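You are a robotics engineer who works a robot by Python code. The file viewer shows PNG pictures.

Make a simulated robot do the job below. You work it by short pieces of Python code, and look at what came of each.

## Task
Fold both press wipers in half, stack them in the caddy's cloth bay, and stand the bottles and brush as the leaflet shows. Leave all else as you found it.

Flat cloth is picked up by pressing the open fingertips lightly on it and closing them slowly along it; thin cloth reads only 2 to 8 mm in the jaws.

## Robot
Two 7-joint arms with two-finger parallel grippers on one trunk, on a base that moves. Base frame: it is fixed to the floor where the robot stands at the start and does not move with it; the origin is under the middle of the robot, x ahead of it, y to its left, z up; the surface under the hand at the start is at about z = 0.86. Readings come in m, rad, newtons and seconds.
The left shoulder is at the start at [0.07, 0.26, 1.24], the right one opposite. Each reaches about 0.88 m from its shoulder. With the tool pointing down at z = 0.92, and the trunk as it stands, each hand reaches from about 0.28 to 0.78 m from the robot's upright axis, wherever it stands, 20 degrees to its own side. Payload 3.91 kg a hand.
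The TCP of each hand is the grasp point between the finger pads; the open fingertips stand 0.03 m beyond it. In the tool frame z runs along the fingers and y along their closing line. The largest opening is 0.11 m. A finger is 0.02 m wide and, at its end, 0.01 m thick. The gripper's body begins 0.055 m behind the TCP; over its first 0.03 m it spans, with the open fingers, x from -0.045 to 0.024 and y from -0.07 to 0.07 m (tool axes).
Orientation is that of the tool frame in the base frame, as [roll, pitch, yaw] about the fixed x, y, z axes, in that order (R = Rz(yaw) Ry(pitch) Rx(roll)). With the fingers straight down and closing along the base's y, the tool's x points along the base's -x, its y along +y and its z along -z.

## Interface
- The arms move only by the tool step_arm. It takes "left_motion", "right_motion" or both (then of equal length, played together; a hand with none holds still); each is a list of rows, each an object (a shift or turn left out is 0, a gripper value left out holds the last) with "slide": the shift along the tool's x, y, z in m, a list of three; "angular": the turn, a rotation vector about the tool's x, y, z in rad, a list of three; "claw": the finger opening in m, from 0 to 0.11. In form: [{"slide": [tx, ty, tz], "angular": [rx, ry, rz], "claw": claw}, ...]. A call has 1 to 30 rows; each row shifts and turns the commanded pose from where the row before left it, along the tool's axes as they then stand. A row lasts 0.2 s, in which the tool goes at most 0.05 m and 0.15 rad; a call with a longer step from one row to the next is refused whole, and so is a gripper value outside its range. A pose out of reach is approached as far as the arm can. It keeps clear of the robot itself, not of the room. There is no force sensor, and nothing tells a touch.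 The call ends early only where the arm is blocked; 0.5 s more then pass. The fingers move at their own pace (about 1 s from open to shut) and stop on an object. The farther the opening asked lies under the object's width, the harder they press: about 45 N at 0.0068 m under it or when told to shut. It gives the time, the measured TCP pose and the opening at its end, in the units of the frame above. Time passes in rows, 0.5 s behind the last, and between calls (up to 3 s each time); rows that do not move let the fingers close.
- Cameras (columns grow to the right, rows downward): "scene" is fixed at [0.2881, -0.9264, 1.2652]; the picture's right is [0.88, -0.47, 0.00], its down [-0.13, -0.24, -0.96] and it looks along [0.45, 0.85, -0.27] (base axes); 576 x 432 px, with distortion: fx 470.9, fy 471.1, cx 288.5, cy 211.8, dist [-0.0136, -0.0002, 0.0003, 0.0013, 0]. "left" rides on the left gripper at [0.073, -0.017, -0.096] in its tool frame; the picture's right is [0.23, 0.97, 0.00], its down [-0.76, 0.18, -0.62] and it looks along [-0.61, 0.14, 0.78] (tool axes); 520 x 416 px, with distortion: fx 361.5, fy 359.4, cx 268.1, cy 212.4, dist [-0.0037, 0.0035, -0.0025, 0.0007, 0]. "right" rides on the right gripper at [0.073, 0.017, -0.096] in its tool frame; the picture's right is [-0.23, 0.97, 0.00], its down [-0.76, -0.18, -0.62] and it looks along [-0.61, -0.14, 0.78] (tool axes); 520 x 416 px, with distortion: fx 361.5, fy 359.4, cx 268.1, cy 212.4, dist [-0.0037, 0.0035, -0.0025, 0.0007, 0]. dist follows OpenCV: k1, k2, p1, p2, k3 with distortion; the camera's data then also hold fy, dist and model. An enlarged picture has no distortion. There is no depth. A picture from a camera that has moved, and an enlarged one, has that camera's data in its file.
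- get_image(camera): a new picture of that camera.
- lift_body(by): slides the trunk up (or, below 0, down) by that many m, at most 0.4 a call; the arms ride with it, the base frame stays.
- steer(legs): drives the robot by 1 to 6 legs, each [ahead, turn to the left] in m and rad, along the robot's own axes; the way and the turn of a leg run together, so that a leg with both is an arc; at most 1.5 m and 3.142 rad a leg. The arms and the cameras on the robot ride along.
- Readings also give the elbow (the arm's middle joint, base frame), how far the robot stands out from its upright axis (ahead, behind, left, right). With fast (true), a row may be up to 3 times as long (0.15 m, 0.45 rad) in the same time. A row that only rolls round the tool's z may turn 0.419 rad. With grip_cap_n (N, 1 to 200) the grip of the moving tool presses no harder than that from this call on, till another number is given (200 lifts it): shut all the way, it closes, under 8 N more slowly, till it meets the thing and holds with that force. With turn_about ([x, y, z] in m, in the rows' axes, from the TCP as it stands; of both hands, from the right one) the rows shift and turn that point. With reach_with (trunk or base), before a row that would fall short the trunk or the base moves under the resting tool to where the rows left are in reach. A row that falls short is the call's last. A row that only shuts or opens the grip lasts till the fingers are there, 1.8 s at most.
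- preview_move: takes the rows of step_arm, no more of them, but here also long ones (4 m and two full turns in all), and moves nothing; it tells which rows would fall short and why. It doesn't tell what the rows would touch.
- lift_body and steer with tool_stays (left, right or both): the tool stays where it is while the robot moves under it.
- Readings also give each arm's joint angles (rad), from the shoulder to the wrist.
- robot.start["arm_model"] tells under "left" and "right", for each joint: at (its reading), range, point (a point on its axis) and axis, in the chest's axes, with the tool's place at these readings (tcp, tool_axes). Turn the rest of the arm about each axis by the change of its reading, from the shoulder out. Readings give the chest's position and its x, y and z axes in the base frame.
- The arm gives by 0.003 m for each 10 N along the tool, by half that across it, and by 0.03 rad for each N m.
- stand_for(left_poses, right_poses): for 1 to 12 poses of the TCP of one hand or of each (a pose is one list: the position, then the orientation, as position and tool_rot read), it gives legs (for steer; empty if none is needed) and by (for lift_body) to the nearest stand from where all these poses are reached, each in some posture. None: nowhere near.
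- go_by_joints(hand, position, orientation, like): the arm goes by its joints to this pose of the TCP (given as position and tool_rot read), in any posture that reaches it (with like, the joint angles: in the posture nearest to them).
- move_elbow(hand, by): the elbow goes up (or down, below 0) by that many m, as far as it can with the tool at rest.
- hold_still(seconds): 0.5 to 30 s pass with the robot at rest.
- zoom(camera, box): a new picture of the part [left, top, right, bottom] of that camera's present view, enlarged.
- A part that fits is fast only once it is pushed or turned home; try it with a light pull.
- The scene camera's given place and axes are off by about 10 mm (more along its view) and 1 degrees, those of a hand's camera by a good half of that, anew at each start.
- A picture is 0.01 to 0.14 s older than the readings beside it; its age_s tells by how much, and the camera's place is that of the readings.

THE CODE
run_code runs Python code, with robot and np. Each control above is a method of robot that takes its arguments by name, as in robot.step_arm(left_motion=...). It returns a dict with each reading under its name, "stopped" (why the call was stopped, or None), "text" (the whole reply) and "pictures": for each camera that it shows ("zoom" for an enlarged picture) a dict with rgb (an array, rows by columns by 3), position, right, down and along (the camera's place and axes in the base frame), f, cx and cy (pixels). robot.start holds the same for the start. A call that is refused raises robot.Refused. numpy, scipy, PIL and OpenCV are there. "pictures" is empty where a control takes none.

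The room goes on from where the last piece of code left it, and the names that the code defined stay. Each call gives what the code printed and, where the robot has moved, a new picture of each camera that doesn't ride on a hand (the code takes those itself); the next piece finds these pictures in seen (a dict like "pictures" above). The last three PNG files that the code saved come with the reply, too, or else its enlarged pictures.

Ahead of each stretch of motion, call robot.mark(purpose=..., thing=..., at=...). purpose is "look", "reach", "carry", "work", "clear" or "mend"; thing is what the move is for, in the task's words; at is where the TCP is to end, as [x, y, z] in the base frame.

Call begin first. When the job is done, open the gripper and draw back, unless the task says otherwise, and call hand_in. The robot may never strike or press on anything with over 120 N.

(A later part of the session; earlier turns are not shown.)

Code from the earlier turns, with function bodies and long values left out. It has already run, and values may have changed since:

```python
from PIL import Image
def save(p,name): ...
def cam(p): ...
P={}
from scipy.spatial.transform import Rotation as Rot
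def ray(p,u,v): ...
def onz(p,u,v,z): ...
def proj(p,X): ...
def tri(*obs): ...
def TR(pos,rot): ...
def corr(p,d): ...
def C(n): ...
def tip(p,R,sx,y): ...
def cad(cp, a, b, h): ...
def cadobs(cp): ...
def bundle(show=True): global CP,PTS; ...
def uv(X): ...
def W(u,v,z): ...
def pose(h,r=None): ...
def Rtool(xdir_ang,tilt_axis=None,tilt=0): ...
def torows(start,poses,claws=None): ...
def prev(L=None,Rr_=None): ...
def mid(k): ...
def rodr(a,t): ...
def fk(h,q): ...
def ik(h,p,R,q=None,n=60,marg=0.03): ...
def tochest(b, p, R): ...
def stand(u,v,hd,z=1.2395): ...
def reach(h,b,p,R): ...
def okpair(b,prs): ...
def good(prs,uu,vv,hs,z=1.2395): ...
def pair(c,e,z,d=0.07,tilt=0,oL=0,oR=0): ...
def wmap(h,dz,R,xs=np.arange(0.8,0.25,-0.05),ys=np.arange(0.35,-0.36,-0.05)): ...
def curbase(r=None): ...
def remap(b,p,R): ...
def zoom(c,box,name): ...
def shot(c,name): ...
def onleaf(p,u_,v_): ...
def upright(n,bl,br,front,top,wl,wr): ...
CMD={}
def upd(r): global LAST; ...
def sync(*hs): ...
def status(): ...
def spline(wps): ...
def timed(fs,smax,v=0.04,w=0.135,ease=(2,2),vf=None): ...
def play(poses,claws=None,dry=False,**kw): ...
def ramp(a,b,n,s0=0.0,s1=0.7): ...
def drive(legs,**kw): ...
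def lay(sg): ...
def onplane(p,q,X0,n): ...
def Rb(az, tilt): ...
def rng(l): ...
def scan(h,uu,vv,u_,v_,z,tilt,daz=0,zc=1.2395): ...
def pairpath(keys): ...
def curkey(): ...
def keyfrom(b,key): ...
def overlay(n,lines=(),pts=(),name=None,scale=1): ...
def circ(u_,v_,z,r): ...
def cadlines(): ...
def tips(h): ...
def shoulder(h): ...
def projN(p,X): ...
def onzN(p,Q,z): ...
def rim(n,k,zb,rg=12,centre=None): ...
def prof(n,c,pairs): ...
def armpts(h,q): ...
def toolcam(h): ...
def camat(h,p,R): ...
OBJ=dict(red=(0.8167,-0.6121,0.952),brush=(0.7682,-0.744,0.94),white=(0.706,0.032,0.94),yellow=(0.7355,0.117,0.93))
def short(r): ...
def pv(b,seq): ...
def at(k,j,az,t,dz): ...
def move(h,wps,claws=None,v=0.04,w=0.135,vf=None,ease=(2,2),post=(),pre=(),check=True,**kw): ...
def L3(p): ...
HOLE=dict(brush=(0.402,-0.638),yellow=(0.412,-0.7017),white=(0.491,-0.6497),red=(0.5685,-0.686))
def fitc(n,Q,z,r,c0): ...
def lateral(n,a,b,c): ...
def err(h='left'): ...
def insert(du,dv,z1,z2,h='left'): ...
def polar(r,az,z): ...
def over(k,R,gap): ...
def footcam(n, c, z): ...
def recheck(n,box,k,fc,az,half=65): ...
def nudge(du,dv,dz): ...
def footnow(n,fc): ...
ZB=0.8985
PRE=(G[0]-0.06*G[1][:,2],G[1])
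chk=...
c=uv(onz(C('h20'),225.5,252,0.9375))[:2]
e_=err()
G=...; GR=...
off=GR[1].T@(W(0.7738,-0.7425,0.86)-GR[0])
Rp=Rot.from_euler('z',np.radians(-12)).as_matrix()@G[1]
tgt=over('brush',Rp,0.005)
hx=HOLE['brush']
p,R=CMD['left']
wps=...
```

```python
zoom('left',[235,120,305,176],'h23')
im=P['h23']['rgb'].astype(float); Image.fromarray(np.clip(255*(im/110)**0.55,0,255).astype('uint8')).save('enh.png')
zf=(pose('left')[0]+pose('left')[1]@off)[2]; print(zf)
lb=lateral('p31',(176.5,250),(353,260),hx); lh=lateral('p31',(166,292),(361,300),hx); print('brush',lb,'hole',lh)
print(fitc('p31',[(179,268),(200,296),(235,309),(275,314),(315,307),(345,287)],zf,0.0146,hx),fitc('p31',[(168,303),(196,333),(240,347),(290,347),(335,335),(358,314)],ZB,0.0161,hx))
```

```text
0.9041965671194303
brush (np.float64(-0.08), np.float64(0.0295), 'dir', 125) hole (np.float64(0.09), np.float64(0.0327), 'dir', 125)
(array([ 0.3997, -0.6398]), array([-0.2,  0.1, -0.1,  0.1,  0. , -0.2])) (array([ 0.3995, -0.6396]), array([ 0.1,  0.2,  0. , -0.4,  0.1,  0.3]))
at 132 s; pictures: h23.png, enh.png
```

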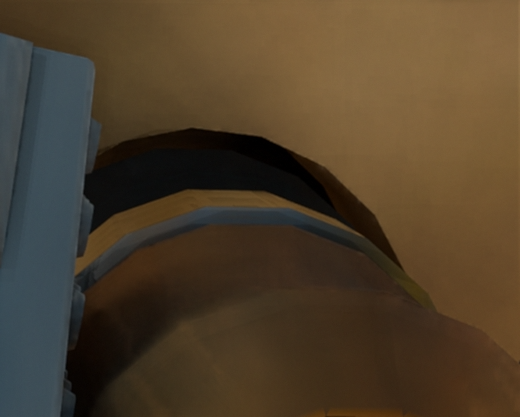

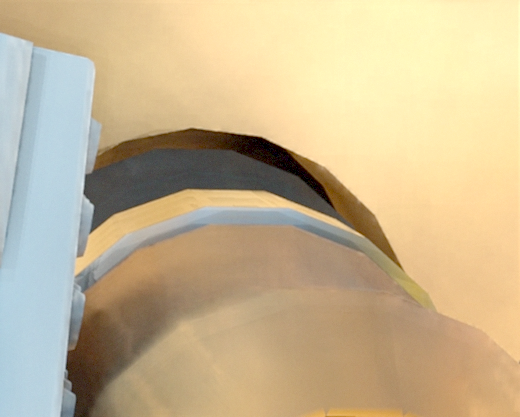

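```python
a=fitc('h23',[(90,174),(125,158),(163,148),(228,149),(298,176),(335,209)],zf+0.001,0.0146,hx)
b_=fitc('h23',[(103,152),(122,141),(191,128),(262,137),(324,166),(373,214),(400,262)],ZB,0.0160,hx)
dh=b_[0]-a[0]; print(a,b_,dh*1000)
n_=np.array([np.cos(np.radians(lb[3])),np.sin(np.radians(lb[3]))]); ds=(lh[0]-lb[0])/1000; my=np.array([np.cos(np.radians(40)),np.sin(np.radians(40))])
d=np.linalg.solve(np.array([n_,my]),[ds,dh@my]); print('combined',d*1000)
if np.linalg.norm(d)<0.0014:
    zt=uv(CMD['left'][0])[2]
    ok=insert(d[0]*0.6,d[1]*0.6,zt-0.014,GR[0][2]+0.006); status(); zoom('scene',[290,270,420,385],'p32'); shot('left','l29')
```

```text
(array([ 0.4034, -0.6378]), array([-0. , -0. ,  0. ,  0. ,  0.1, -0.1])) (array([ 0.4023, -0.6386]), array([-0. ,  0.1, -0. , -0.1, -0. ,  0. ,  0.1])) [-1.0586 -0.7861]
combined [-1.192  -0.6271]
err [-2.4373  0.7896  0.0978]
err [-2.7126 -0.1769  2.9   ]
left [ 0.3987 -0.6377  0.9462] w 0.0252 err mm [-2.7 -0.2  2.9] rot [ 0.002 -0.004  0.003] [1.862, 0.161, -2.187, 2.08, -1.164, -0.387, 0.534]
right [ 0.0569 -0.7188  1.056 ] w 0.0176 err mm [-0.7 -0.8  0.1] rot [-0.    -0.001 -0.   ] [2.054, 0.525, -1.927, 2.253, -1.23, 0.26, 2.48]
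t 133.7 base [ 0.0476 -0.2557  1.2377] hd -63.1 [0.539, 0.284, 0.373, 0.498]
at 134 s; pictures: scene, p32.png, l29.png
```

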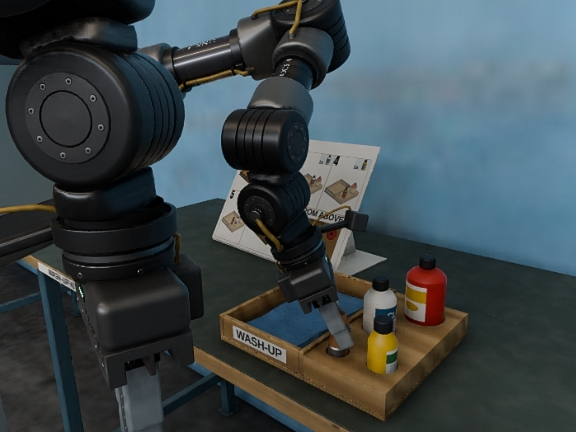

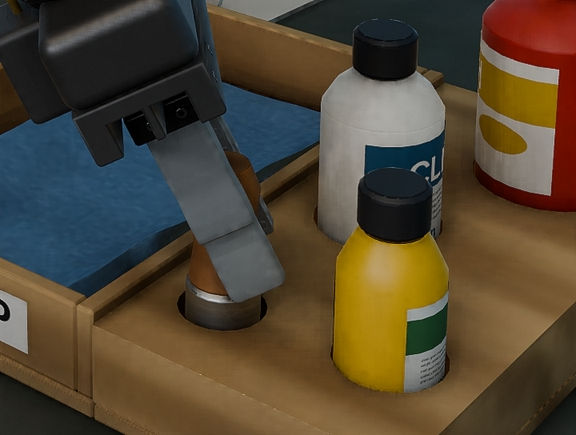

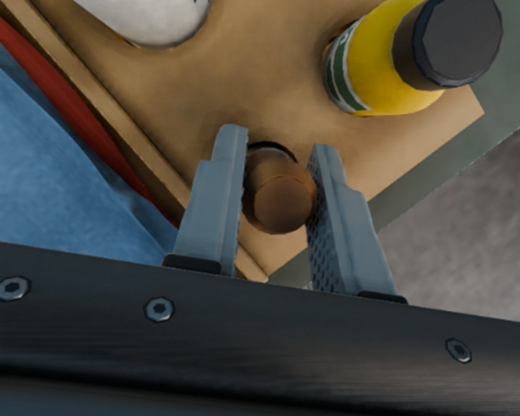

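```python
p,R=CMD['left']
wps=[(p-0.06*R[:,2],R),(W(0.365,-0.59,1.10),Rb(-50,0.35))]
sv,ps=timed({'left':spline([CMD['left']]+wps)},2,vf=lambda s:0.025 if s<1 else 0.04)
ps['left']=[CMD['left']]+ps['left']; n=len(ps['left']); ps['right']=[CMD['right']]*n
if play(ps,dry=True):
    robot.mark(purpose='clear',thing='brush',at=L3(wps[-1][0]))
    play(ps,{'left':[0.041]+ramp(0.041,0.11,n-1,0.45,0.9),'right':[None]+ramp(0.018,0.11,n-1,0,0.8)},grip_cap_n=200); status()
    shot('left','l30'); zoom('scene',[205,235,485,430],'p33'); overlay('p33',cadlines(),name='fin')
```

```text
9 rows: every row is in reach
left [ 0.3608 -0.5906  1.1   ] w 0.0872 err mm [-4.2 -0.6  0. ] rot [-0.002 -0.004  0.   ] [2.225, 0.222, -1.946, 2.304, -1.218, 0.065, 0.672]
right [ 0.0573 -0.7182  1.0558] w 0.1098 err mm [-0.4 -0.2 -0.1] rot [ 0.001 -0.    -0.   ] [2.049, 0.524, -1.927, 2.253, -1.229, 0.257, 2.48]
t 136.2 base [ 0.0476 -0.2557  1.2409] hd -63.1 [0.492, 0.284, 0.395, 0.497]
at 136 s; pictures: scene, l30.png, p33.png, fin.png
```

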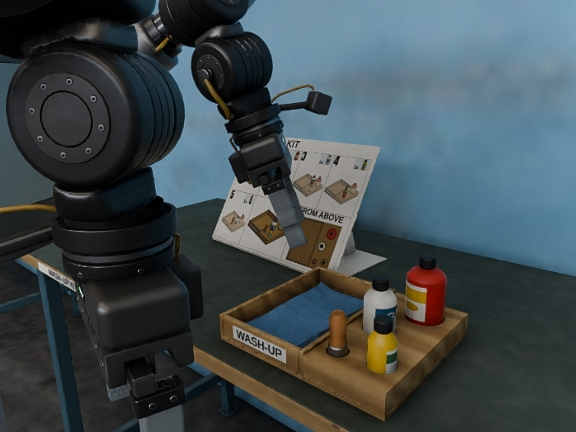

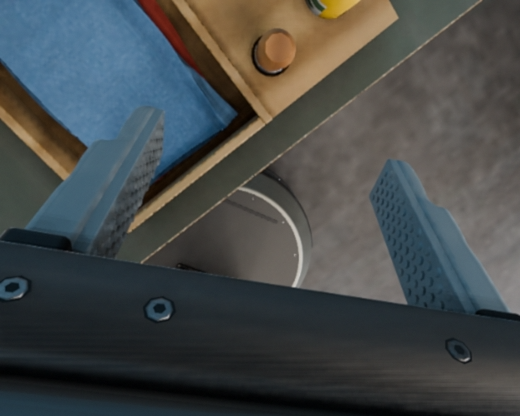

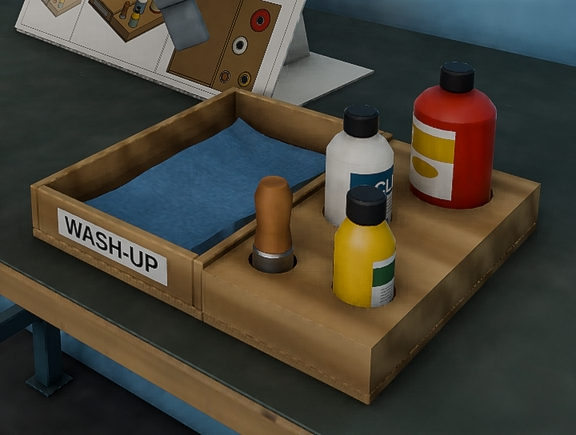

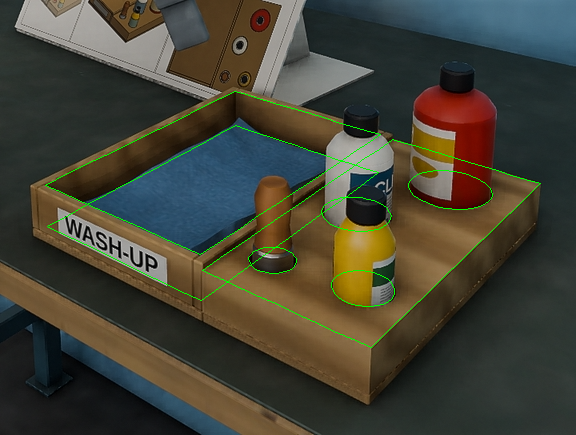

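```python
p=C('p33'); o=p['position']
for k,q,h0 in(('red',(457,66),0.9881),('white',(362,109),0.9722),('yellow',(366,191),0.9587),('brush',(273,181),0.9475)):
    oo,dd=ray(p,*q); t=((W(*HOLE[k],0)-oo)[:2]@dd[:2])/(dd[:2]@dd[:2]); T=uv(oo+t*dd); print(k,T,'above its table height mm',round((T[2]-h0)*1000,1))
zoom('scene',[235,270,375,360],'fin2'); zoom('left',[0,0,290,232],'fin3')
```

```text
red [ 0.5683 -0.6856  0.9976] above its table height mm 9.5
white [ 0.4918 -0.6511  0.9799] above its table height mm 7.7
yellow [ 0.4118 -0.7014  0.9655] above its table height mm 6.8
brush [ 0.402  -0.6379  0.9557] above its table height mm 8.2
at 136 s; pictures: fin2.png, fin3.png
```

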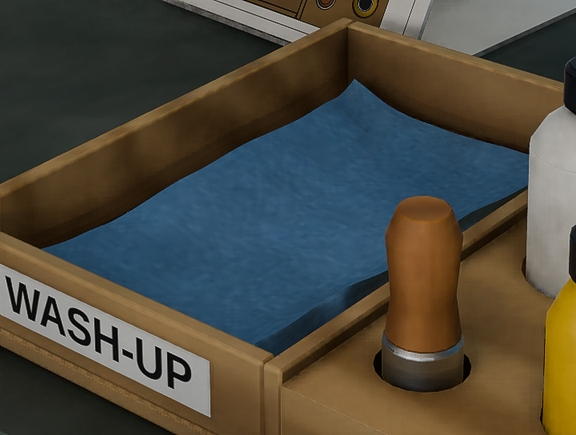

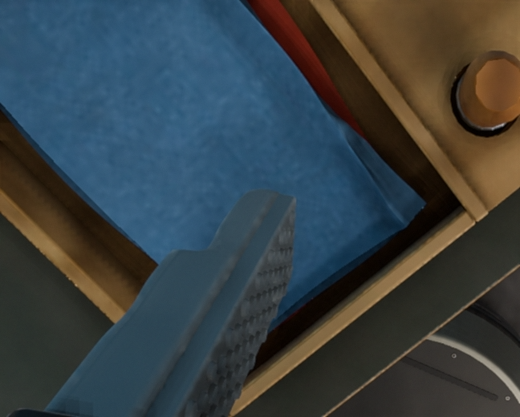

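Request:
hand_in()

```text
Handed in.
```

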